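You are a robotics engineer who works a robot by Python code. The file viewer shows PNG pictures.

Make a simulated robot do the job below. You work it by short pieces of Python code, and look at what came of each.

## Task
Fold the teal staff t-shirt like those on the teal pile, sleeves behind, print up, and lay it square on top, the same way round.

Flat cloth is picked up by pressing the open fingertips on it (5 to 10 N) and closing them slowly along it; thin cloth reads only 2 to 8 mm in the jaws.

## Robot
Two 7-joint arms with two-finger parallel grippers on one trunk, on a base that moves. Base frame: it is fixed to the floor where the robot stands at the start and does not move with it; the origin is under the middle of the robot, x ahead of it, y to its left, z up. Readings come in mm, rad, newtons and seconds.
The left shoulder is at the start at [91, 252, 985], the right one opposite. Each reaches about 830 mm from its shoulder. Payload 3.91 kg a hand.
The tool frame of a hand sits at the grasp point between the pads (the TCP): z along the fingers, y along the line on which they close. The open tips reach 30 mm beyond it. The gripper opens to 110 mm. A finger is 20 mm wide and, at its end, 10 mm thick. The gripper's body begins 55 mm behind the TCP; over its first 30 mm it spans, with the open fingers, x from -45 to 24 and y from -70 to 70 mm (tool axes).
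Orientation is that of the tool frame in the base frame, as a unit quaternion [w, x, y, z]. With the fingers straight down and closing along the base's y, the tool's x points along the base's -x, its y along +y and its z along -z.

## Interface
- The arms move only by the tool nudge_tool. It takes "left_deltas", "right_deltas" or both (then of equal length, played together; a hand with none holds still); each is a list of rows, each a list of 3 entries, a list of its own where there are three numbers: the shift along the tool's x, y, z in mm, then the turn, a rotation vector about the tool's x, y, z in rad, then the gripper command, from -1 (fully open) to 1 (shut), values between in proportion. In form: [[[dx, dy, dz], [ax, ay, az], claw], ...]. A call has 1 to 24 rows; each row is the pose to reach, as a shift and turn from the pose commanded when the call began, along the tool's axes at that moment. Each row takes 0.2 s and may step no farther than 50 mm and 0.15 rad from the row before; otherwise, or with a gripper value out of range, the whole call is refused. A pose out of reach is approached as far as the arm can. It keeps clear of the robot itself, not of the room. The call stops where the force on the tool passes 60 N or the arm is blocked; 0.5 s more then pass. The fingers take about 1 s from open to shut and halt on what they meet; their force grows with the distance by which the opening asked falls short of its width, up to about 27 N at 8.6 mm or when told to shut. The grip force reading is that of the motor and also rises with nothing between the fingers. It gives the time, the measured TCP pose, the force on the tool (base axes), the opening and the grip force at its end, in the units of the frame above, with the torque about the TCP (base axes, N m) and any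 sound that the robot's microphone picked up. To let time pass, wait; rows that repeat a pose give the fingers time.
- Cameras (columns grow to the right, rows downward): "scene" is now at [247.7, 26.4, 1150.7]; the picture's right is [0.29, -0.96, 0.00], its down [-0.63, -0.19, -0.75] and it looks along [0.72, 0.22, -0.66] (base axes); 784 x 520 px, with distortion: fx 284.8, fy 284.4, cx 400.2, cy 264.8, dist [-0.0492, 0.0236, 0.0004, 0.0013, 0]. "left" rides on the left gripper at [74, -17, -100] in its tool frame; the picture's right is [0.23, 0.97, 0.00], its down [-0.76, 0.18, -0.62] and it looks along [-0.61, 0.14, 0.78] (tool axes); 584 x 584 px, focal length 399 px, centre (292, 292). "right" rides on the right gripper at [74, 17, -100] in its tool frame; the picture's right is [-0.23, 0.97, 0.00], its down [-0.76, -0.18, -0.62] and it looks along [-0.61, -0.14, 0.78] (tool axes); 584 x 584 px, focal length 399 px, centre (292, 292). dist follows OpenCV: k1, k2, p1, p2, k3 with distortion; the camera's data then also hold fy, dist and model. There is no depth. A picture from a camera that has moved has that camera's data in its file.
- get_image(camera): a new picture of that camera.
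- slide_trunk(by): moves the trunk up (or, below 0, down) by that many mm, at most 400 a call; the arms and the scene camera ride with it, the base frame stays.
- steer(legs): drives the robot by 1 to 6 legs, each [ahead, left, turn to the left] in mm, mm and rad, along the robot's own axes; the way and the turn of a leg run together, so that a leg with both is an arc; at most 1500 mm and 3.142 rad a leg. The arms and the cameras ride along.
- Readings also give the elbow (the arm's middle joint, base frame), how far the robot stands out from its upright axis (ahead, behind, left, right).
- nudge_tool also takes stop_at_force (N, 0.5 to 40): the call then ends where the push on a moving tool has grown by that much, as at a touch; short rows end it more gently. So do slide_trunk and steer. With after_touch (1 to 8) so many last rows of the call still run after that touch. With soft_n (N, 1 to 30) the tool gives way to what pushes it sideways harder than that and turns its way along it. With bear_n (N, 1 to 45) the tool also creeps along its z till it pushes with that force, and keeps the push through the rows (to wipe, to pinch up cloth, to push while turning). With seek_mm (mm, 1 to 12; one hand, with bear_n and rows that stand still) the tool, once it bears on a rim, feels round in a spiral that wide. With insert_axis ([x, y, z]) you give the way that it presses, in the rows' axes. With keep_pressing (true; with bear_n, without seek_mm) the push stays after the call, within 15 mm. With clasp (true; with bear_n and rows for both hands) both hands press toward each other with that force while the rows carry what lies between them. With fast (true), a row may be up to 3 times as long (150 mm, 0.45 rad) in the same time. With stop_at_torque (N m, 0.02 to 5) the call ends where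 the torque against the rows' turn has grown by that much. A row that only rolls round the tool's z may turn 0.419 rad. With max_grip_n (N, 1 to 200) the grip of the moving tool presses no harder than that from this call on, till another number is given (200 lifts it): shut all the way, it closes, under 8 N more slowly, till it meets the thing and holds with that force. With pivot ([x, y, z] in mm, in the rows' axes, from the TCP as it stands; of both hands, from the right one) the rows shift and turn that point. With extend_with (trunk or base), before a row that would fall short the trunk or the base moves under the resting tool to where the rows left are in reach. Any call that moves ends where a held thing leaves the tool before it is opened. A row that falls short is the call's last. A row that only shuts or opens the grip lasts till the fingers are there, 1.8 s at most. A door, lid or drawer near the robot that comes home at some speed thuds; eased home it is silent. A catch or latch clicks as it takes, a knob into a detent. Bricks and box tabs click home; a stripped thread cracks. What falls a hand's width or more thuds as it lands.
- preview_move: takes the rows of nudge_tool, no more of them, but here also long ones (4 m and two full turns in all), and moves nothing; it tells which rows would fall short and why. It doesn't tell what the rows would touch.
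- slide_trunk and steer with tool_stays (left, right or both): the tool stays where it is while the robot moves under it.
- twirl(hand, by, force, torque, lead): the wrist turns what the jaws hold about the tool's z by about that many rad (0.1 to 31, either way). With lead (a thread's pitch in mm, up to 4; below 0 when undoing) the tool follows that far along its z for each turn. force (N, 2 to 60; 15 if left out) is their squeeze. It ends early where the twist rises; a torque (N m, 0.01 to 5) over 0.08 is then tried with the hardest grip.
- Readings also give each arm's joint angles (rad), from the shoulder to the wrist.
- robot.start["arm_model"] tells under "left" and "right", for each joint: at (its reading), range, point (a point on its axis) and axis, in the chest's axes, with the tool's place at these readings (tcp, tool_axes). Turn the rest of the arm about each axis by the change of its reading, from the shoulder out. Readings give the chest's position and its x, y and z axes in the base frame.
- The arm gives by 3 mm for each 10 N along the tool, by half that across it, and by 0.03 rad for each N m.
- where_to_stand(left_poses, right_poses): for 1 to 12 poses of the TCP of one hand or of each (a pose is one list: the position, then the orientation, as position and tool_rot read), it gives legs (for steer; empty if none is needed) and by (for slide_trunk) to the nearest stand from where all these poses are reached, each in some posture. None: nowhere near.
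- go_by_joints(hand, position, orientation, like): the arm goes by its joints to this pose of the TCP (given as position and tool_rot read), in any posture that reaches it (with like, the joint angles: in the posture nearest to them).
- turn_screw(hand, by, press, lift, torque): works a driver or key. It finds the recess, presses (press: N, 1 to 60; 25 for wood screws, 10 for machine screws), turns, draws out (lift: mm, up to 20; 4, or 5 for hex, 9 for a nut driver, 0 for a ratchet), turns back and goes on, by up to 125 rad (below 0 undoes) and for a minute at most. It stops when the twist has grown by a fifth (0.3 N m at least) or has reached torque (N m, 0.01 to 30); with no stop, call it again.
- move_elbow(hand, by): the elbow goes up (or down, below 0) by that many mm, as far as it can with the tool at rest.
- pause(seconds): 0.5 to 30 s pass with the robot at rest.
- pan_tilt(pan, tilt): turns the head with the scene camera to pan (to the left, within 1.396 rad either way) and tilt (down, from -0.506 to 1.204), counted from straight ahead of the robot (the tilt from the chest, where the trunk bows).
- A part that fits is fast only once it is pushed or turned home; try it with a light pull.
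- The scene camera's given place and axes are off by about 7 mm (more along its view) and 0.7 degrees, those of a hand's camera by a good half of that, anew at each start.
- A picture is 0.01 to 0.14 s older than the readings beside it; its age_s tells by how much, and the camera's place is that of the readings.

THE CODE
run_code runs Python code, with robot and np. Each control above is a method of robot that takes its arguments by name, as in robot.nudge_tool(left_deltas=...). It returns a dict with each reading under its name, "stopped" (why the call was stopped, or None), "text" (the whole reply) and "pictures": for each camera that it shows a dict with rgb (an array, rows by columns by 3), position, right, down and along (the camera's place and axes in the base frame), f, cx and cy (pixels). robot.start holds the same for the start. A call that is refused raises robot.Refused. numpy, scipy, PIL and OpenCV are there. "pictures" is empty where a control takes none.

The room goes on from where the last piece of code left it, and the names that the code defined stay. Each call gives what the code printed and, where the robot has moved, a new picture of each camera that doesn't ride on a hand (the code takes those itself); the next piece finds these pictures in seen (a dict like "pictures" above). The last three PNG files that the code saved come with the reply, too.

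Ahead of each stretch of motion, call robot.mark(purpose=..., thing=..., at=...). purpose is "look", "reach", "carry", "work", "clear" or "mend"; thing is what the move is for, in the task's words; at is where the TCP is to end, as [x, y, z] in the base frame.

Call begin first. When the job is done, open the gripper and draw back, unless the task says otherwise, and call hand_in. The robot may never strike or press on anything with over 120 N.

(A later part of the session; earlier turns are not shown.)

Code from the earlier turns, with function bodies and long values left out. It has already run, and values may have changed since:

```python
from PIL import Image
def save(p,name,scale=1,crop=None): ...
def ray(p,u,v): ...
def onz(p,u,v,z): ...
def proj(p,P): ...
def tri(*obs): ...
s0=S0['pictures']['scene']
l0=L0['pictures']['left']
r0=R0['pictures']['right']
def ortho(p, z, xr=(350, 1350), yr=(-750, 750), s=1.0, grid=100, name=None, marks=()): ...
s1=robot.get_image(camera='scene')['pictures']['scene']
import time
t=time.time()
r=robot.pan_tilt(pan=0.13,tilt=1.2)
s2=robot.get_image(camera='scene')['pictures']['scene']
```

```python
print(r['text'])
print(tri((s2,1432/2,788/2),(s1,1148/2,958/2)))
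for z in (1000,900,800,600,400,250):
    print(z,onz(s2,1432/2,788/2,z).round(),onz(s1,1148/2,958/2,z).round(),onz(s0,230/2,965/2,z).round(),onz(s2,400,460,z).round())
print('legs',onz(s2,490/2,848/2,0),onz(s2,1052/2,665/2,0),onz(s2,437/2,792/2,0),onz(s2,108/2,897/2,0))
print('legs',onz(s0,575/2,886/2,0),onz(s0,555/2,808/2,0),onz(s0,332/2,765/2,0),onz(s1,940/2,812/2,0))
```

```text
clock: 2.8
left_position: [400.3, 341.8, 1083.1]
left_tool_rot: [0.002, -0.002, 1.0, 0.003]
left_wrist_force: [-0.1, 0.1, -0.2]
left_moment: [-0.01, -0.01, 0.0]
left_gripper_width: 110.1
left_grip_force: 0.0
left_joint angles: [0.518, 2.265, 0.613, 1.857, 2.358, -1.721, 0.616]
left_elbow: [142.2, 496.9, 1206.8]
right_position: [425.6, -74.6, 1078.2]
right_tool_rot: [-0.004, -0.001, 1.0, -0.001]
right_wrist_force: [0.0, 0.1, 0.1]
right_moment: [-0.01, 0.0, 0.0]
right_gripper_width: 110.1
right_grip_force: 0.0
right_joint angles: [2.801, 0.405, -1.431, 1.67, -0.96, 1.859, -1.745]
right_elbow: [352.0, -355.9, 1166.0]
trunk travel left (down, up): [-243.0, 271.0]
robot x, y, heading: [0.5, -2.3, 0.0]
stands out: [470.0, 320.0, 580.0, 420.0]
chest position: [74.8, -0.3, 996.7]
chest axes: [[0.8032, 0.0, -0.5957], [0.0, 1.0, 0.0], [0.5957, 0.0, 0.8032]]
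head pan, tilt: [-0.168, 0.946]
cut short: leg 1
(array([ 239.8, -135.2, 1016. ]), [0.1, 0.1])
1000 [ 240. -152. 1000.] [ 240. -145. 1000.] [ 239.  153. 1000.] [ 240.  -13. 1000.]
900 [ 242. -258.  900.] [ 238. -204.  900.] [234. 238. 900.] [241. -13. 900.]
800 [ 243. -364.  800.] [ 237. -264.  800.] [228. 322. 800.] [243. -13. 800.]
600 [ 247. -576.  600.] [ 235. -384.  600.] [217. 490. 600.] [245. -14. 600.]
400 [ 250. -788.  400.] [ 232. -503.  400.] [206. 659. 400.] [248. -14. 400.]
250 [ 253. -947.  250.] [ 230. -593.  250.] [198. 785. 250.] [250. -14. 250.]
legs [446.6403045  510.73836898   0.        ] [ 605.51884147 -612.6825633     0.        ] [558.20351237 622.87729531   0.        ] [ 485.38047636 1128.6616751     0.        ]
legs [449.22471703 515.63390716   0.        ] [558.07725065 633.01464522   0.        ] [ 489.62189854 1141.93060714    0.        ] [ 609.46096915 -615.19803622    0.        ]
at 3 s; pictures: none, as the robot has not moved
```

```python
from scipy.spatial.transform import Rotation as Rot, Slerp
from scipy.optimize import least_squares
def q2R(q): return Rot.from_quat([q[1],q[2],q[3],q[0]]).as_matrix()
def R2q(R):
    q=Rot.from_matrix(R).as_quat(); return [float(q[3]),float(q[0]),float(q[1]),float(q[2])]
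TH=np.radians(7.3)
def Rz(t): return Rot.from_rotvec([0,0,t]).as_matrix()
def Ry(t): return Rot.from_rotvec([0,t,0]).as_matrix()
def Rx(t): return Rot.from_rotvec([t,0,0]).as_matrix()
RT=Rz(TH)
def T2B(p): return RT@np.array(p,float)
def B2T(p): return RT.T@np.array(p,float)
RD=np.diag([-1.,1,-1])
def ori(yaw=0,lean=0,side=0):
    # in table frame; degrees. lean>0: fingers point toward the yawed ahead direction
    return RT@Rz(np.radians(yaw))@Ry(-np.radians(lean))@Rx(np.radians(side))@RD
print(ori(0,30)[:,2])
AM=robot.start['arm_model']
def fk(h,q):
    m=AM[h]; R=np.eye(3); t=np.zeros(3); pts=[]
    for i in range(7):
        p=np.array(m['point'][i]); ax=np.array(m['axis'][i]); ax=ax/np.linalg.norm(ax)
        pts.append(R@p+t)
        Ri=Rot.from_rotvec(ax*(q[i]-m['at'][i])).as_matrix()
        t=R@(p-Ri@p)+t; R=R@Ri
    return R@np.array(m['tcp'])+t, R@np.array(m['tool_axes']).T, np.array(pts)
st=r
def chest(st): return np.array(st['chest position']), np.array(st['chest axes']).T
for h in ('left','right'):
    p,R,pts=fk(h,st[h+'_joint angles']); c,C=chest(st)
    print(C@p+c,(C@R).round(2),((C@pts.T).T+c).round())
def pose(pT,R): return [float(x) for x in T2B(pT)]+R2q(R)
for lean in (0,20,35,50):
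    w=robot.where_to_stand(left_poses=[pose([1150-30*np.sin(np.radians(lean)),230,813+30*np.cos(np.radians(lean))],ori(0,lean))],right_poses=[pose([1050-30*np.sin(np.radians(lean)),-240,813+30*np.cos(np.radians(lean))],ori(0,lean))])
    print(lean,w['text'])
```

```text
[ 0.49594722  0.0635323  -0.8660254 ]
[ 400.64139677  341.62340005 1082.91703591] [[-1.   -0.    0.  ]
 [-0.    1.    0.01]
 [-0.    0.01 -1.  ]] [[  91.  182.  985.]
 [  91.  252.  985.]
 [  99.  328. 1048.]
 [ 142.  496. 1206.]
 [ 231.  459. 1242.]
 [ 400.  340. 1273.]
 [ 400.  341. 1218.]]
[ 425.85578112  -75.33252257 1078.07237465] [[-1.    0.   -0.01]
 [ 0.    1.   -0.  ]
 [ 0.01 -0.   -1.  ]] [[  91. -182.  985.]
 [  91. -252.  985.]
 [ 167. -292. 1036.]
 [ 352. -356. 1165.]
 [ 392. -272. 1209.]
 [ 427.  -75. 1268.]
 [ 427.  -75. 1213.]]
0 legs: None
by: None
20 legs: [[450.0, 150.0, 0.0]]
by: 200.0
35 legs: [[450.0, 75.0, 0.0]]
by: 200.0
50 legs: [[375.0, 75.0, 0.0]]
by: 100.0
at 3 s; pictures: scene
```

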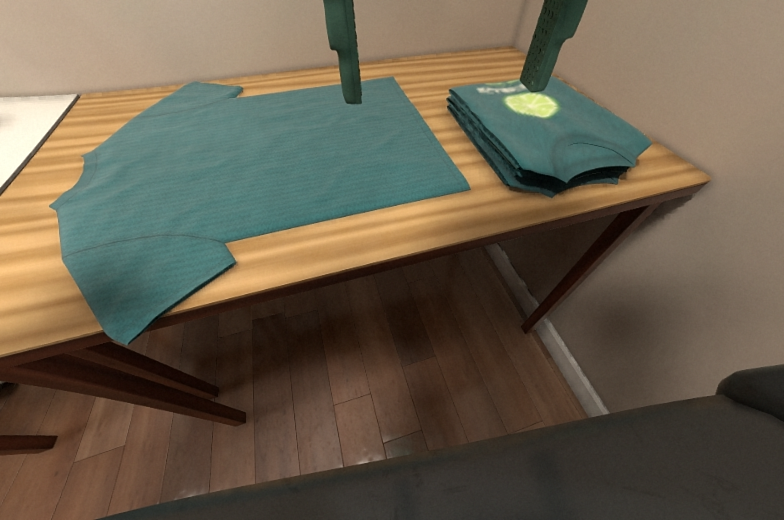

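```python
for x,y in [(800,250),(900,250),(1000,250),(1100,250),(1150,250),(1200,250),(1300,250),(1600,250),(400,1200),(400,1500),(400,-900),(400,-1200),(-900,250)]:
    w=robot.where_to_stand(left_poses=[[x,y,843,0,0,1,0]])
    print(x,y,w['text'].replace('\n',' '))
```

```text
800 250 legs: [[225.0, 0.0, 0.0]] by: 0.0
900 250 legs: [[300.0, 0.0, 0.0]] by: 0.0
1000 250 legs: [[375.0, 0.0, 0.0], [0.0, 0.0, -0.262]] by: 100.0
1100 250 legs: [[450.0, 0.0, 0.0], [0.0, 0.0, -0.262]] by: 200.0
1150 250 legs: [[450.0, 0.0, 0.0], [0.0, 0.0, -0.262]] by: 200.0
1200 250 legs: None by: None
1300 250 legs: None by: None
1600 250 legs: None by: None
400 1200 legs: [[75.0, 525.0, 0.0]] by: 0.0
400 1500 legs: [[75.0, 825.0, 0.0]] by: 0.0
400 -900 legs: [[75.0, -300.0, 0.0], [0.0, 0.0, -1.571]] by: 0.0
400 -1200 legs: None by: None
-900 250 legs: [[-525.0, 0.0, 0.0]] by: 0.0
at 3 s; pictures: scene
```

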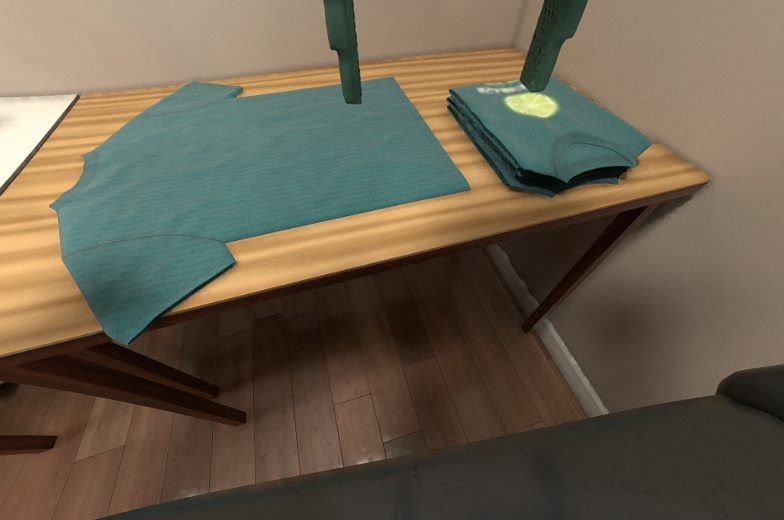

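```python
def brief(r):
    for k in ('stopped','clock','left_position','left_wrist_force','left_gripper_width','left_grip_force','left_joint angles','left_elbow','right_position','right_wrist_force','right_gripper_width','right_grip_force','right_joint angles','right_elbow','trunk travel left (down, up)','robot x, y, heading','stands out','chest position','chest axes','head pan, tilt'):
        print(k,r.get(k))
    known=('clock','left_','right_','trunk t','robot x','stands','chest','head pan')
    print([l for l in r['text'].split('\n') if not l.startswith(known)])
robot.mark(purpose='reach',thing='near sleeve and hem corner of the teal t-shirt',at=[float(x) for x in T2B([490,222,843])])
st=robot.slide_trunk(by=180,tool_stays='both'); brief(st)
s3=robot.get_image(camera='scene')['pictures']['scene']
print({k:v for k,v in s3.items() if k!='rgb'})
```

```text
stopped None
clock 6.2
left_position [400.8, 342.0, 1082.1]
left_wrist_force [0.0, 0.8, 0.0]
left_gripper_width 110.1
left_grip_force 0.1
left_joint angles [0.068, 2.206, 0.421, 2.101, 2.08, -1.279, 0.703]
left_elbow [155.1, 513.0, 1347.1]
right_position [425.6, -74.6, 1076.9]
right_wrist_force [-0.1, 0.0, 0.0]
right_gripper_width 110.1
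right_grip_force 0.1
right_joint angles [2.372, 0.459, -1.689, 1.892, -1.225, 1.52, -1.74]
right_elbow [347.9, -373.0, 1274.2]
trunk travel left (down, up) [-423.0, 91.0]
robot x, y, heading [0.5, -2.3, 0.0]
stands out [470.0, 280.0, 600.0, 440.0]
chest position [39.1, 0.2, 1170.4]
chest axes [[0.9117, 0.0, -0.4108], [0.0, 1.0, 0.0], [0.4108, 0.0, 0.9117]]
head pan, tilt [-0.168, 0.946]
[]
{'position': array([ 178.9,  -13. , 1321.2]), 'right': array([-0.1672, -0.9859,  0.    ]), 'down': array([-0.8001,  0.1357, -0.5843]), 'along': array([ 0.576 , -0.0977, -0.8116]), 'f': 284.8, 'cx': 400.2, 'cy': 264.8, 'fy': 284.4, 'dist': array([-0.0492,  0.0236,  0.0004,  0.0013,  0.    ]), 'model': 'radial', 'age_s': 0.082}
at 6 s; pictures: scene
```

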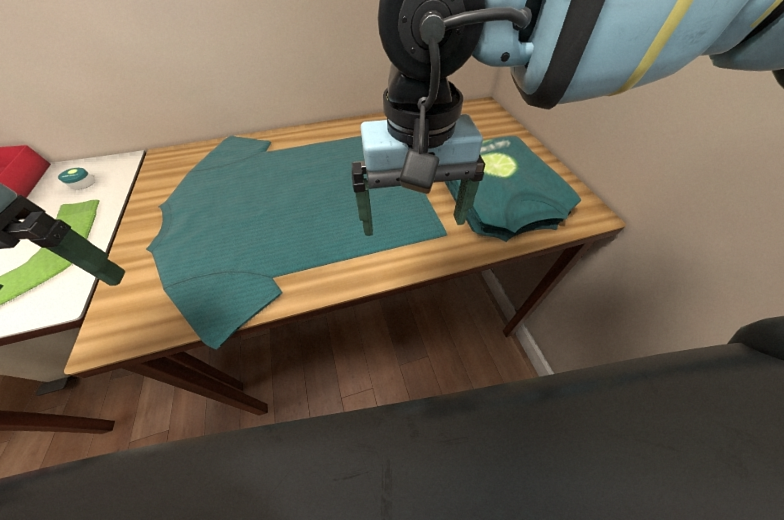

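```python
def leg_to(st,aT,bT,head):
    x,y,h=st['robot x, y, heading']; tgt=T2B([aT,bT,0])[:2]; d=tgt-np.array([x,y]); t=head-h
    v=Rz(-(h+t/2))[:2,:2]@d/(np.sinc(t/2/np.pi))
    return [float(v[0]),float(v[1]),float(t)]
leg=leg_to(st,250,-5,TH); print(leg)
st=robot.steer(legs=[leg]); brief(st)
s4=robot.get_image(camera='scene')['pictures']['scene']
l4=robot.get_image(camera='left')['pictures']['left']; r4=robot.get_image(camera='right')['pictures']['right']
save(s4,'s4.png',2); save(l4,'l4.png',1.5); save(r4,'r4.png',1.5)
```

```text
[249.62743920922082, 13.261635110868008, 0.12740903539558607]
stopped None
clock 8.4
left_position [599.8, 416.6, 1083.0]
left_wrist_force [0.1, 0.7, 0.0]
left_gripper_width 110.1
left_grip_force 0.0
left_joint angles [0.07, 2.206, 0.421, 2.101, 2.082, -1.281, 0.703]
left_elbow [334.0, 556.0, 1347.1]
right_position [676.0, 6.4, 1077.7]
right_wrist_force [-0.1, 0.0, -0.1]
right_gripper_width 110.1
right_grip_force 0.0
right_joint angles [2.372, 0.459, -1.688, 1.892, -1.223, 1.52, -1.74]
right_elbow [634.9, -299.1, 1273.9]
trunk travel left (down, up) [-424.0, 91.0]
robot x, y, heading [243.3, 25.8, 0.118]
stands out [470.0, 280.0, 600.0, 440.0]
chest position [283.0, 33.1, 1170.3]
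chest axes [[0.9046, 0.1122, -0.4112], [-0.123, 0.9924, 0.0001], [0.4081, 0.0505, 0.9115]]
head pan, tilt [-0.168, 0.946]
[]
at 8 s; pictures: scene, s4.png, l4.png, r4.png
```

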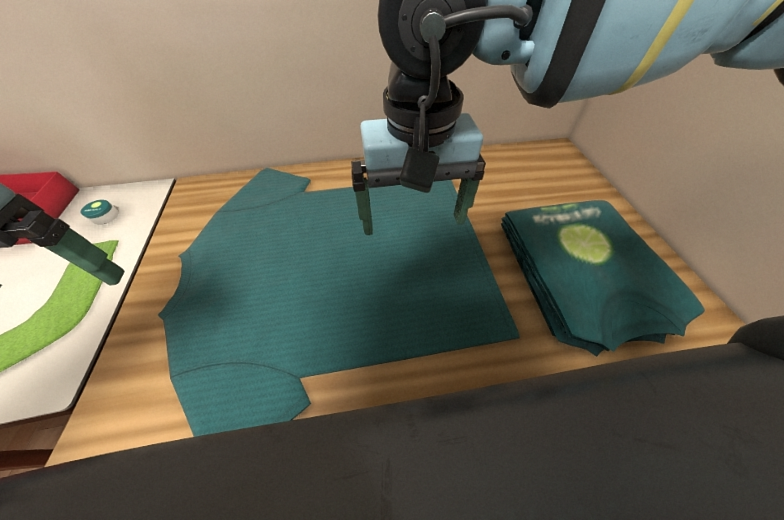

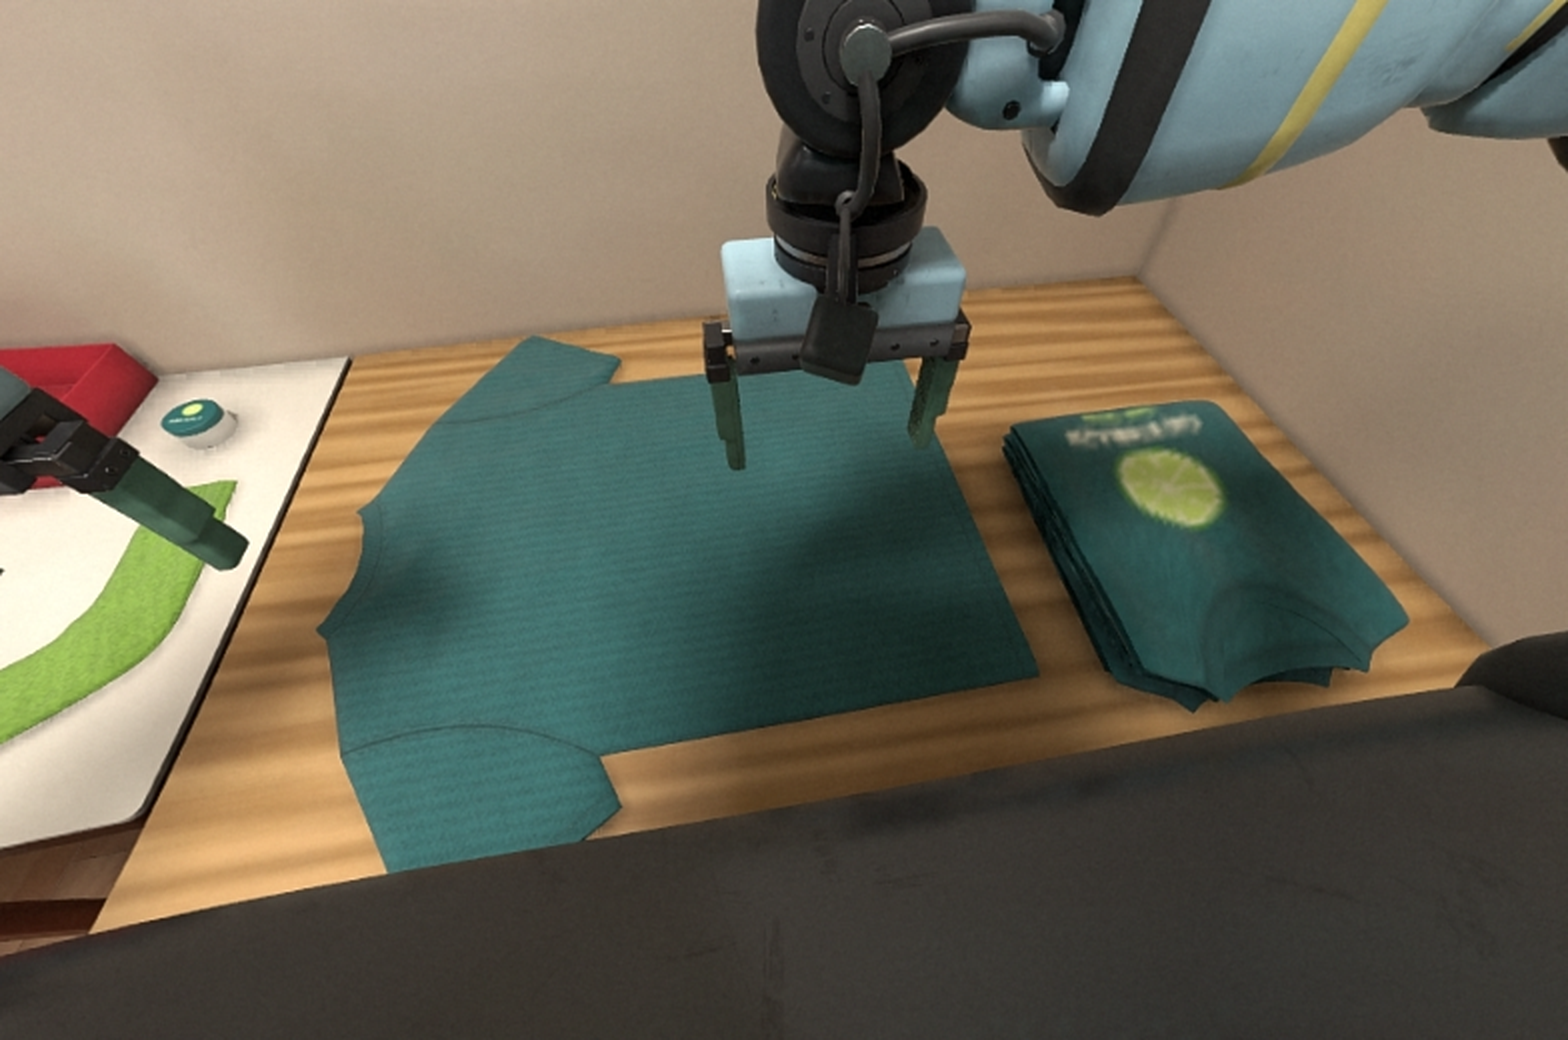

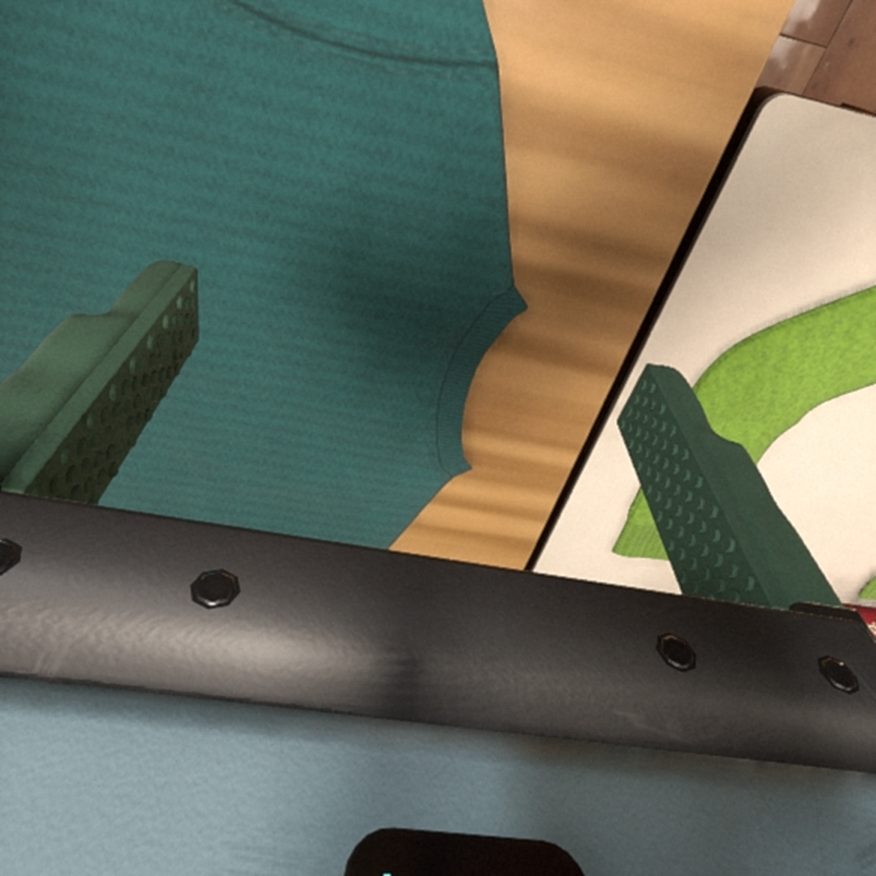

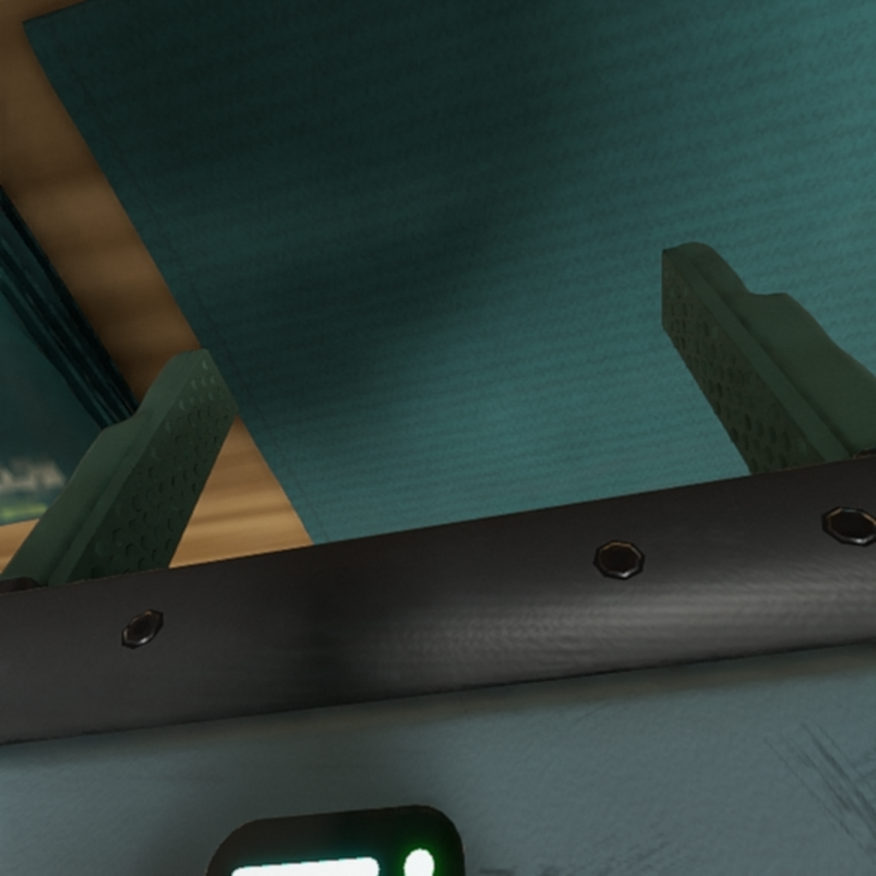

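```python
views=dict(s0=(s0,'s',2),s1=(s1,'s',2),s2=(s2,'s',2),s3=(s3,'s',1),s4=(s4,'s',2),l0=(l0,'l',1.5),l4=(l4,'l',1.5),r0=(r0,'r',1.5),r4=(r4,'r',1.5))
OBS={
'hemN':dict(s0=(1205,625),s1=(735,589),s2=(941,378),s4=(1039,676),r0=(331,411),r4=(23,20),s3=(447,235)),
'hemF':dict(s1=(550,413),s2=(788,153)),
'slvInN':dict(s0=(707,607),s1=(169,947),s2=(472,525),s4=(622,806),l0=(152,244),s3=(283,293)),
'armpitN':dict(s0=(702,567),s1=(129,900),s2=(451,486),s4=(601,756),s3=(274,278)),
'slvTipN':dict(s0=(503,679),s2=(256,689),l0=(365,119),s3=(217,350)),
'shoulderN':dict(s0=(487,509),s2=(124,514),s4=(341,755),l0=(510,381),l4=(497,65)),
'collarN':dict(s0=(506,432),s2=(98,412),s4=(317,629),l0=(550,510),l4=(528,307),s3=(147,249)),
'collarF':dict(s0=(568,373),s2=(163,311),s4=(358,511),l4=(472,468),s3=(160,206)),
'slvTipF':dict(s0=(742,299),s2=(387,163),s4=(533,335)),
'slvInF':dict(s0=(811,323),s1=(209,489),s2=(486,176),s4=(621,358)),
'armpitF':dict(s0=(798,335),s2=(472,195),s4=(609,384)),
'pColL':dict(s0=(1504,700),s1=(891,537),s2=(1134,366),s4=(1224,701)),
'pColR':dict(s1=(979,486),s2=(1268,333),s4=(1367,671)),
'pBotColL':dict(s0=(1442,719),s1=(878,566),s2=(1105,394),s4=(1194,712)),
'pBotColR':dict(s1=(969,515),s2=(1235,367),s4=(1329,686)),
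'pShR':dict(s1=(989,446),s2=(1302,287),s4=(1409,622)),
'pShL':dict(s0=(1360,626),s1=(810,533),s2=(1042,336),s4=(1146,672)),
'pFarL':dict(s0=(1200,408),s1=(656,422),s2=(899,179),s4=(1011,426)),
'pFarR':dict(s1=(822,374),s4=(1215,403)),
'legL':dict(s0=(575,886),s2=(490,848),s3=(267,413)),
'legR':dict(s1=(940,812),s2=(1052,665),s3=(506,336)),
'tabFarR':dict(s0=(1373,347),s2=(1030,95),s4=(1138,277)),
'tabNearR':dict(s1=(1083,479),s2=(1421,356),s3=(624,226)),
'whiteFar':dict(s0=(598,293),s2=(158,189),s4=(349,357),s3=(145,150)),
}
FLAT=['hemN','hemF','slvInN','armpitN','shoulderN','collarN','collarF','slvTipF','slvInF','armpitF']
def corr(p,e):
    C=np.stack([p['right'],p['down'],p['along']],1)
    C2=C@Rot.from_rotvec(e[3:]).as_matrix()
    q=dict(p); q['position']=np.array(p['position'])+C@e[:3]; q['right'],q['down'],q['along']=C2.T
    return q
names=list(OBS)
X0=np.array([tri(*[(views[v][0],u[0]/views[v][2],u[1]/views[v][2]) for v,u in OBS[n].items()])[0] for n in names])
def res(x,ztab=None):
    E=dict(s=x[0:6],l=x[6:12],r=x[12:18]); zt=x[18]; X=x[19:].reshape(-1,3); out=[]
    cv={k:corr(v[0],E[v[1]]) for k,v in views.items()}
    for n,P in zip(names,X):
        for v,u in OBS[n].items():
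            out+=list((proj(cv[v],P)[0]-np.array(u)/views[v][2])/(0.7 if v[0]=='s' else 1.5))
        if n in FLAT: out.append((P[2]-zt)/1.0)
        if n.startswith('leg'): out.append(P[2]/5)
    out+=list(x[0:3]/5)+list(x[3:6]/0.008)+list(x[6:9]/3.5)+list(x[9:12]/0.006)+list(x[12:15]/3.5)+list(x[15:18]/0.006)
    if ztab: out.append((zt-ztab)/1)
    return np.array(out)
sol=least_squares(res,np.r_[np.zeros(18),813,X0.ravel()],loss='soft_l1',x_scale='jac')
x=sol.x; np.set_printoptions(suppress=True,precision=4,linewidth=150)
print(x[:19],np.sqrt(np.mean(res(x)**2)))
CE=dict(scene=x[0:6],left=x[6:12],right=x[12:18])
PT={n:B2T(P) for n,P in zip(names,x[19:].reshape(-1,3))}
for n in names: print(n,PT[n].round(1))
```

```text
[ -0.2684   4.9028  -5.0882  -0.0071   0.002   -0.0058   1.3696  -2.4031  -0.8546   0.0014   0.0015   0.0024   1.1759   3.4851   0.6474  -0.0065
   0.0009   0.0013 801.9065] 0.5292764160848326
hemN [ 574.3 -276.3  801.9]
hemF [1073.4 -276.6  801.9]
slvInN [523.8 116.1 801.9]
armpitN [567.6 134.6 801.8]
slvTipN [438.8 249.5 791.1]
shoulderN [606.3 364.9 802.1]
collarN [739.5 426.1 801.8]
collarF [892.7 426.3 801.8]
slvTipF [1202.7  257.3  802. ]
slvInF [1121.   124.8  801.8]
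armpitF [1068.4  139.5  802.1]
pColL [ 514.1 -418.5  831.6]
pColR [ 516.8 -559.5  834.8]
pBotColL [ 515.6 -406.7  801.5]
pBotColR [ 516.7 -551.1  799.6]
pShR [ 549.9 -616.5  850.1]
pShL [ 546.5 -343.9  851.4]
pFarL [ 859.5 -347.9  844.9]
pFarR [ 861.1 -625.4  841.8]
legL [492.6 448.5  -0.1]
legR [ 510.1 -682.1    0.3]
tabFarR [1219.1 -743.8  792.4]
tabNearR [ 475.  -719.5  805.5]
whiteFar [1203.5  526.1  797.6]
at 8 s; pictures: none, as the robot has not moved
```

```python
ZT=801.0
def pic(cam):
    p=robot.get_image(camera=cam)['pictures'][cam]; return corr(p,CE[cam])
def orthoT(p,z,ar=(420,1240),br=(-760,520),s=1.0,grid=50,name=None,marks=(),gain=1.0):
    q=dict(p)
    for k in ('position','right','down','along'): q[k]=RT.T@np.array(p[k])
    if gain!=1: q['rgb']=np.clip(255*(p['rgb']/255.)**(1/gain),0,255).astype(np.uint8)
    return ortho(q,z,xr=ar,yr=br,s=s,grid=grid,name=name,marks=marks)
def meas(h,s=None):
    s=s or st; return np.array(s[h+'_position'],float), q2R(s[h+'_tool_rot'])
cmd={h:meas(h) for h in ('left','right')}
def claw(w): return float(np.clip(1-2*w/110.,-1,1))
def rows_for(h,path):
    p0,R0=cmd[h]
    return [[[float(v) for v in R0.T@(p-p0)],[float(v) for v in Rot.from_matrix(R0.T@R).as_rotvec()],claw(w)] for p,R,w in path]
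def ease(n,k=1.0):
    t=np.arange(1,n+1)/n; return (1-k)*t+k*(0.5-0.5*np.cos(np.pi*t))
def bez(P,t):
    P=[np.array(p,float) for p in P]
    while len(P)>1: P=[(1-t)*a+t*b for a,b in zip(P[:-1],P[1:])]
    return P[0]
def seg(h,ptsT,R1,w0,w1,n,start=None,k=0.8,rend=1.0,wend=1.0):
    p0,R0=start or cmd[h]; P=[p0]+[T2B(p) for p in ptsT]
    rv=Rot.from_matrix(R0.T@R1).as_rotvec()
    return [(bez(P,t),R0@Rot.from_rotvec(rv*min(1,t/rend)).as_matrix(),w0+(w1-w0)*min(1,t/wend)) for t in ease(n,k)]
def steps(h,path):
    pp=[cmd[h]]+[(p,R) for p,R,w in path]
    return round(max(np.linalg.norm(a[0]-b[0]) for a,b in zip(pp,pp[1:])),1), round(max(Rot.from_matrix(a[1].T@b[1]).magnitude() for a,b in zip(pp,pp[1:])),3)
def prev(L=None,R=None):
    kw={}
    if L: kw['left_deltas']=rows_for('left',L); print('L',steps('left',L))
    if R: kw['right_deltas']=rows_for('right',R); print('R',steps('right',R))
    r=robot.preview_move(**kw); print(r['text']); return r
def show(s=None):
    s=s or st
    for h in ('left','right'):
        p,R=meas(h,s); Rt=RT.T@R
        print(h,'T',B2T(p).round(1),'z',Rt[:,2].round(3),'y',Rt[:,1].round(3),'F',s[h+'_wrist_force'],'M',s[h+'_moment'],'w',s[h+'_gripper_width'],'g',s[h+'_grip_force'],'\n   q',s[h+'_joint angles'],'elb',B2T(s[h+'_elbow']).round())
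    known=('clock','left_','right_','trunk t','robot x','stands','chest','head pan')
    x,y,hd=s['robot x, y, heading']
    print('t',s['clock'],'stopped',s['stopped'],'base',B2T([x,y,0])[:2].round(),round(hd-TH,3),'chest z',s['chest position'][2],[l for l in s['text'].split('\n') if not l.startswith(known)])
def go(L=None,R=None,**kw):
    global st
    if L: kw['left_deltas']=rows_for('left',L)
    if R: kw['right_deltas']=rows_for('right',R)
    st=robot.nudge_tool(**kw)
    for h,P in (('left',L),('right',R)):
        if P:
            m=meas(h)
            ok=np.linalg.norm(m[0]-P[-1][0])<2.5 and Rot.from_matrix(m[1].T@P[-1][1]).magnitude()<0.015 and not st['stopped'] and 'bear_n' not in kw
            cmd[h]=(P[-1][0],P[-1][1]) if ok else m
    show(); return st
def fl(p): return [float(v) for v in T2B(p)]
show()
for yl,yr in ((-90,90),(90,-90)):
    L=seg('left',[[560,231,930],[504,231,ZT+30+35]],ori(yl),110,40,18)
    R=seg('right',[[599,-256,1000],[599,-256,ZT+30+35]],ori(yr),110,40,18)
    prev(L,R)
```

```text
left T [ 647.9  337.  1083. ] z [ 0.003  0.008 -1.   ] y [0.003 1.    0.008] F [0.1, 0.7, 0.0] M [-0.1, -0.01, 0.0] w 110.1 g 0.0 
   q [0.07, 2.206, 0.421, 2.101, 2.082, -1.281, 0.703] elb [ 402.  509. 1347.]
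right T [ 671.3  -79.5 1077.7] z [-0.008 -0.001 -1.   ] y [ 0.003  1.    -0.002] F [-0.1, 0.0, -0.1] M [0.0, -0.02, 0.0] w 110.1 g 0.0 
   q [2.372, 0.459, -1.688, 1.892, -1.223, 1.52, -1.74] elb [ 592. -377. 1274.]
t 8.4 stopped None base [245.  -5.] -0.009 chest z 1170.3 []
L (np.float64(24.6), 0.126)
R (np.float64(24.2), 0.127)
left hand would fall short: row 11, 12, 13, 14, 15, 16, 17, 18 (row 11: joint 4 at its end (1 is at the shoulder); short by 21.0 mm and 0.122 rad; the last pose is in reach with the trunk moved by 50.0 mm; with extend_with the robot looks for a place from which the rows are in reach)
right hand would fall short: row 13, 14, 15, 16, 17, 18 (row 13: joint 7 at its end (1 is at the shoulder); short by 13.0 mm and 0.087 rad; another posture of the arm reaches the last pose; with extend_with the robot looks for a place from which the rows are in reach)
L (np.float64(24.6), 0.127)
R (np.float64(24.2), 0.126)
left hand would fall short: row 11, 12, 13, 14, 15, 16, 17, 18 (row 11: joint 4 at its end (1 is at the shoulder); short by 20.0 mm and 0.122 rad; the last pose is in reach with the trunk moved by 50.0 mm; with extend_with the robot looks for a place from which the rows are in reach)
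at 8 s; pictures: scene
```

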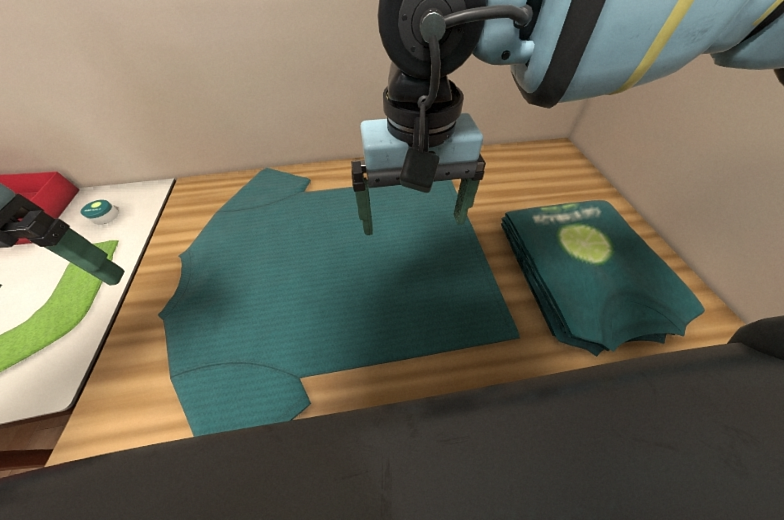

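```python
def sh(h):
    c,C=chest(st); return C@np.array(AM[h]['point'][1])+c
def wd(h,p,R): return np.linalg.norm(p-190*R[:,2]-sh(h))
print(B2T(sh('left')),B2T(sh('right')))
q=list(st['left_joint angles'])
for j4 in (2.1,2.2,2.3,2.4,2.5):
    q[3]=j4; pts=fk('left',q)[2]; print(j4,np.linalg.norm(pts[5]-pts[1]))
for j4 in (0.035,0.1,0.2,0.3,0.5):
    q[3]=j4; pts=fk('left',q)[2]; print(j4,np.linalg.norm(pts[5]-pts[1]))
print([round(wd('left',p,R)) for p,R,w in L])
for a,z in ((504,ZT+30),(504,ZT+50),(515,ZT+45)):
    L=seg('left',[[680,280,850],[a,231,z]],ori(-90),110,40,18)
    print([round(wd('left',p,R)) for p,R,w in L]); prev(L)
```

```text
[ 304.1746  248.7956 1162.1012] [ 302.1103 -255.1968 1162.0508]
2.1 371.2266539851132
2.2 344.6056981769264
2.3 317.13992688596204
2.4 288.9026977820814
2.5 259.97150032548996
0.035 640.908450475501
0.1 642.160074129103
0.2 642.7631603072674
0.3 641.7622033329465
0.5 634.9622372589969
[366, 357, 346, 333, 318, 303, 289, 276, 265, 255, 247, 241, 237, 233, 231, 229, 228, 227]
[369, 366, 363, 359, 355, 350, 345, 339, 332, 323, 313, 302, 290, 278, 266, 257, 250, 245]
L (np.float64(26.7), 0.126)
left hand would fall short: row 17, 18 (row 17: joint 4 at its end (1 is at the shoulder); short by 9.0 mm and 0.035 rad; the last pose is in reach with the trunk moved by 50.0 mm; with extend_with the robot looks for a place from which the rows are in reach)
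[369, 366, 363, 359, 355, 350, 345, 339, 331, 322, 310, 298, 284, 271, 258, 247, 239, 234]
L (np.float64(25.8), 0.126)
left hand would fall short: row 16, 17, 18 (row 16: joint 4 at its end (1 is at the shoulder); short by 11.0 mm and 0.052 rad; the last pose is in reach with the trunk moved by 50.0 mm; with extend_with the robot looks for a place from which the rows are in reach)
[369, 366, 363, 359, 355, 351, 346, 341, 334, 326, 316, 304, 292, 280, 268, 258, 251, 246]
L (np.float64(25.9), 0.126)
left hand would fall short: row 17, 18 (row 17: joint 4 at its end (1 is at the shoulder); short by 7.0 mm and 0.035 rad; the last pose is in reach with the trunk moved by 50.0 mm; with extend_with the robot looks for a place from which the rows are in reach)
at 8 s; pictures: scene
```

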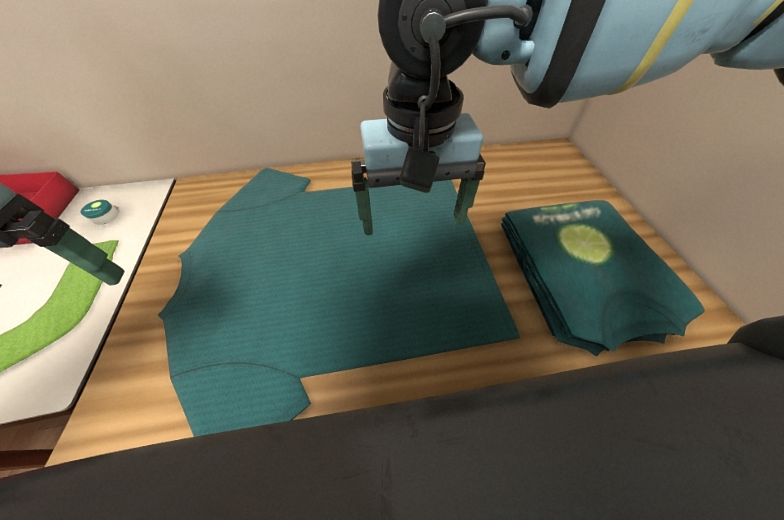

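```python
robot.mark(purpose='reach',thing='near sleeve and hem corner of the teal t-shirt',at=fl([505,231,ZT+30]))
st=robot.slide_trunk(by=60,tool_stays='both'); show()
cmd={h:meas(h) for h in ('left','right')}
print(B2T(sh('left')),B2T(sh('right')))
L=seg('left',[[600,250,900],[506,231,ZT+30+30]],ori(-90),110,44,18)
R=seg('right',[[602,-256,1000],[602,-256,ZT+30+30]],ori(-90),110,44,18)
print([round(wd('left',p,R_)) for p,R_,w in L])
r=prev(L,R)
if 'short' not in r['text']:
    go(L,R)
    l5=pic('left'); r5=pic('right'); save(l5,'l5.png',1.5); save(r5,'r5.png',1.5)
```

```text
left T [ 648.   336.9 1082.3] z [ 0.003  0.008 -1.   ] y [0.005 1.    0.008] F [0.3, 0.6, -0.2] M [-0.07, 0.02, 0.01] w 110.1 g 0.0 
   q [-0.3, 2.279, 0.386, 2.049, 2.005, -1.082, 0.702] elb [ 419.  494. 1406.]
right T [ 671.2  -79.2 1076.7] z [-0.01   0.001 -1.   ] y [0.001 1.    0.001] F [-0.3, -0.1, -0.1] M [0.01, -0.03, 0.0] w 110.1 g 0.0 
   q [2.133, 0.426, -1.829, 1.831, -1.319, 1.384, -1.799] elb [ 576. -368. 1318.]
t 10.1 stopped None base [245.  -5.] -0.009 chest z 1234.7 []
[ 275.1336  248.8239 1229.662 ] [ 273.1193 -255.1749 1229.662 ]
[382, 377, 371, 364, 356, 349, 342, 336, 330, 325, 319, 314, 309, 305, 300, 297, 294, 292]
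L (np.float64(24.6), 0.126)
R (np.float64(24.3), 0.126)
every row is in reach
left T [505.9 231.7 861.1] z [ 0.001 -0.001 -1.   ] y [1.    0.004 0.001] F [-0.1, 0.7, -0.2] M [-0.1, -0.01, 0.0] w 45.3 g 0.1 
   q [-1.07, 2.47, 0.49, 2.384, 0.937, -0.824, 0.291] elb [ 543.  444. 1273.]
right T [ 601.9 -256.4  862.4] z [-0.003 -0.003 -1.   ] y [ 1.    -0.    -0.003] F [-0.1, 0.0, 0.1] M [0.02, -0.01, 0.0] w 44.1 g 0.0 
   q [1.792, 0.901, -2.143, 2.084, -1.906, 1.073, -0.3] elb [ 497. -501. 1209.]
t 13.9 stopped None base [245.  -5.] -0.009 chest z 1236.0 ["left joints allow a turn about the tool's z of: [3.316, -2.793]", "right joints allow a turn about the tool's z of: [3.316, -2.793]"]
at 14 s; pictures: scene, l5.png, r5.png
```

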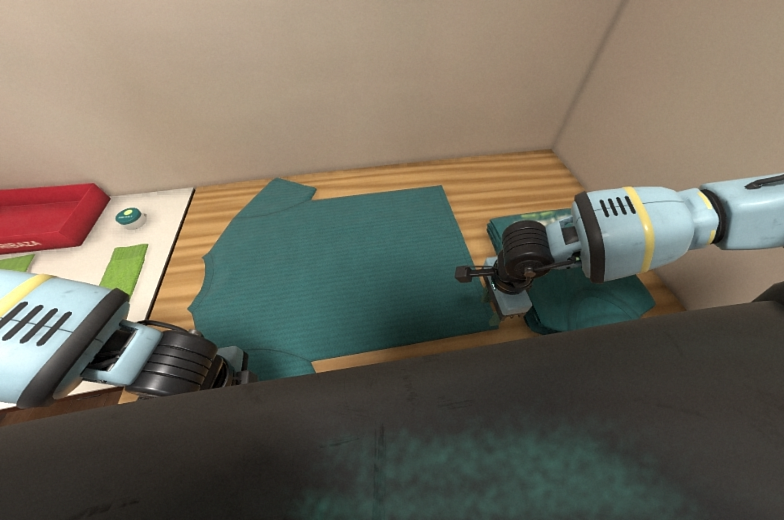

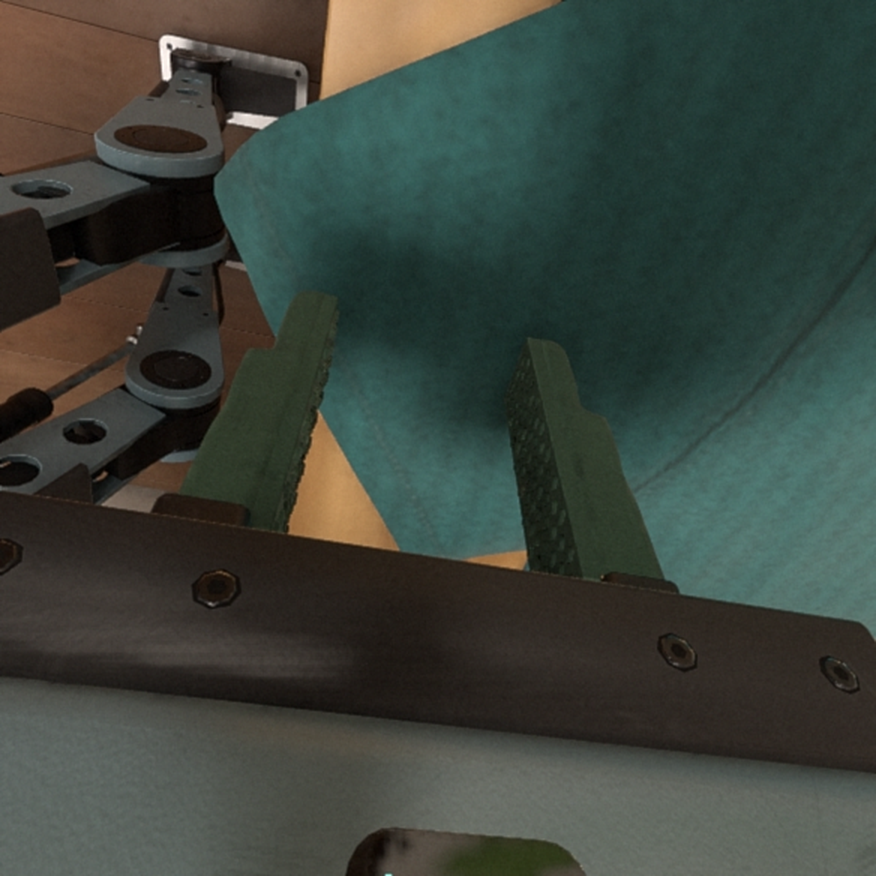

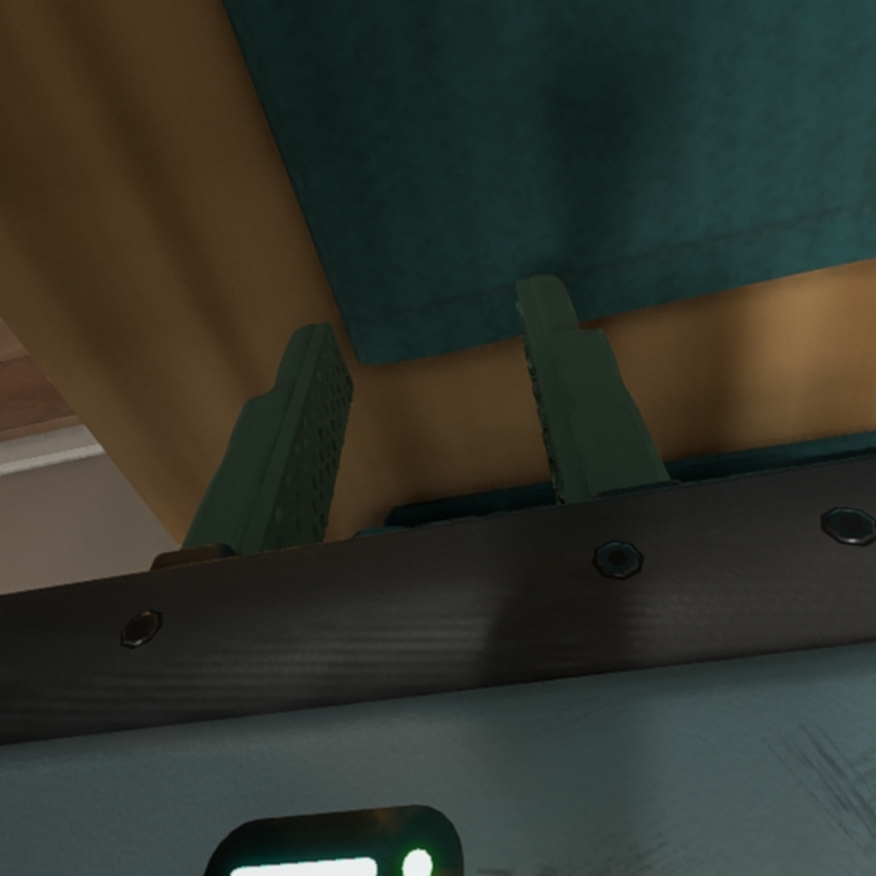

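```python
def TT(p,u,v,z=None,sc=1): return B2T(onz(p,u/sc,v/sc,ZT if z is None else z)).round(1)
print('hem corner',TT(r5,360,363,sc=1.5),'side',TT(r5,223,0,sc=1.5),'hem',TT(r5,875,258,sc=1.5))
print('table edge',TT(l5,322,98,sc=1.5),TT(l5,328,0,sc=1.5),TT(l5,290,530,sc=1.5),'sleeve hem',TT(l5,320,412,sc=1.5),TT(l5,398,549,sc=1.5),'sleeve top',TT(l5,560,2,sc=1.5))
a=orthoT(l5,ZT,ar=(420,620),br=(130,330),s=3,grid=20,marks=[(479,221),(479,241),(533,221),(533,241)],gain=1.3)
b=orthoT(r5,ZT,ar=(510,710),br=(-350,-150),s=3,grid=20,marks=[(575,-246),(575,-266),(629,-246),(629,-266)],gain=1.6)
Image.fromarray(np.hstack([a,b])).save('o.png')
```

```text
hem corner [ 572.2 -278.2  801. ] side [ 571.5 -182.2  801. ] hem [ 724.1 -278.   801. ]
table edge [468.2 276.9 801. ] [467.3 295.8 801. ] [472.7 125.9 801. ] sleeve hem [477.8 185.5 801. ] [515.7 124.5 801. ] sleeve top [516.2 307.  801. ]
at 14 s; pictures: o.png
```

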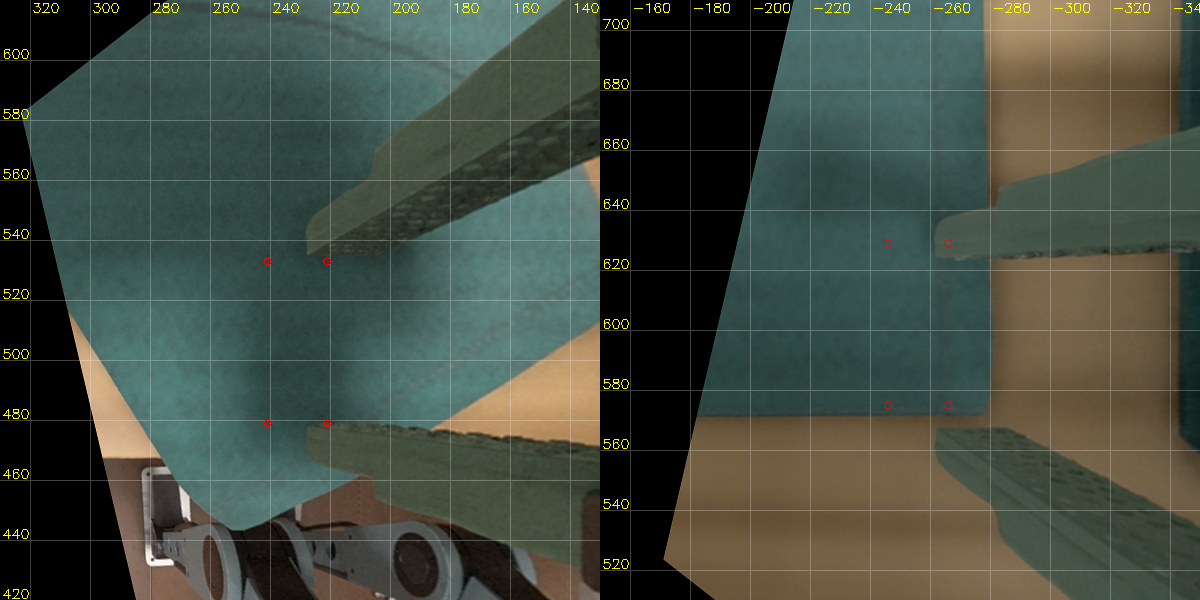

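```python
L=seg('left',[[506,231,ZT+30+8]],ori(-90),44,44,3)
R=seg('right',[[605,-256,ZT+30+8]],ori(-90),44,44,3)
go(L,R)
def still(h,w,n=1): return [(cmd[h][0],cmd[h][1],w)]*n
go(still('left',44,2),still('right',44,2),bear_n=7)
l6=pic('left'); r6=pic('right')
def both(l,r,name='lr.png',sc=1.3,gl=1.2,gr=1.5):
    f=lambda p,g: np.clip(255*(p['rgb']/255.)**(1/g),0,255).astype(np.uint8)
    save(np.hstack([f(l,gl)[::-1,::-1],f(r,gr)[::-1,::-1]]),name,sc)
both(l6,r6)
```

```text
left T [505.9 231.3 839.6] z [ 0.001 -0.004 -1.   ] y [1.    0.004 0.001] F [-0.1, 0.7, -0.3] M [-0.09, -0.02, 0.0] w 45.3 g 0.0 
   q [-1.143, 2.484, 0.497, 2.335, 0.883, -0.815, 0.316] elb [ 547.  440. 1253.]
right T [ 604.8 -256.5  840.2] z [ 0.004 -0.002 -1.   ] y [1.    0.001 0.004] F [-0.3, -0.2, 0.1] M [0.02, -0.04, 0.01] w 44.1 g 0.0 
   q [1.756, 0.867, -2.169, 2.035, -1.943, 1.025, -0.29] elb [ 504. -494. 1199.]
t 15.0 stopped None base [245.  -5.] -0.009 chest z 1236.0 ["left joints allow a turn about the tool's z of: [3.316, -2.618]", "right joints allow a turn about the tool's z of: [3.491, -2.793]"]
left T [506.1 231.1 835.6] z [ 0.001 -0.004 -1.   ] y [1.    0.004 0.001] F [-0.4, 0.4, -0.6] M [-0.05, -0.06, 0.0] w 45.3 g 0.0 
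   q [-1.155, 2.485, 0.499, 2.327, 0.874, -0.813, 0.319] elb [ 548.  439. 1250.]
right T [ 604.6 -256.8  835.4] z [ 0.003 -0.003 -1.   ] y [ 1.    -0.     0.003] F [-0.1, -0.2, 0.1] M [0.02, -0.01, 0.01] w 44.1 g 0.1 
   q [1.745, 0.864, -2.169, 2.026, -1.951, 1.019, -0.288] elb [ 504. -493. 1196.]
t 15.8 stopped None base [245.  -5.] -0.009 chest z 1236.0 ["left joints allow a turn about the tool's z of: [3.316, -2.618]", "right joints allow a turn about the tool's z of: [3.491, -2.793]"]
at 16 s; pictures: scene, lr.png
```

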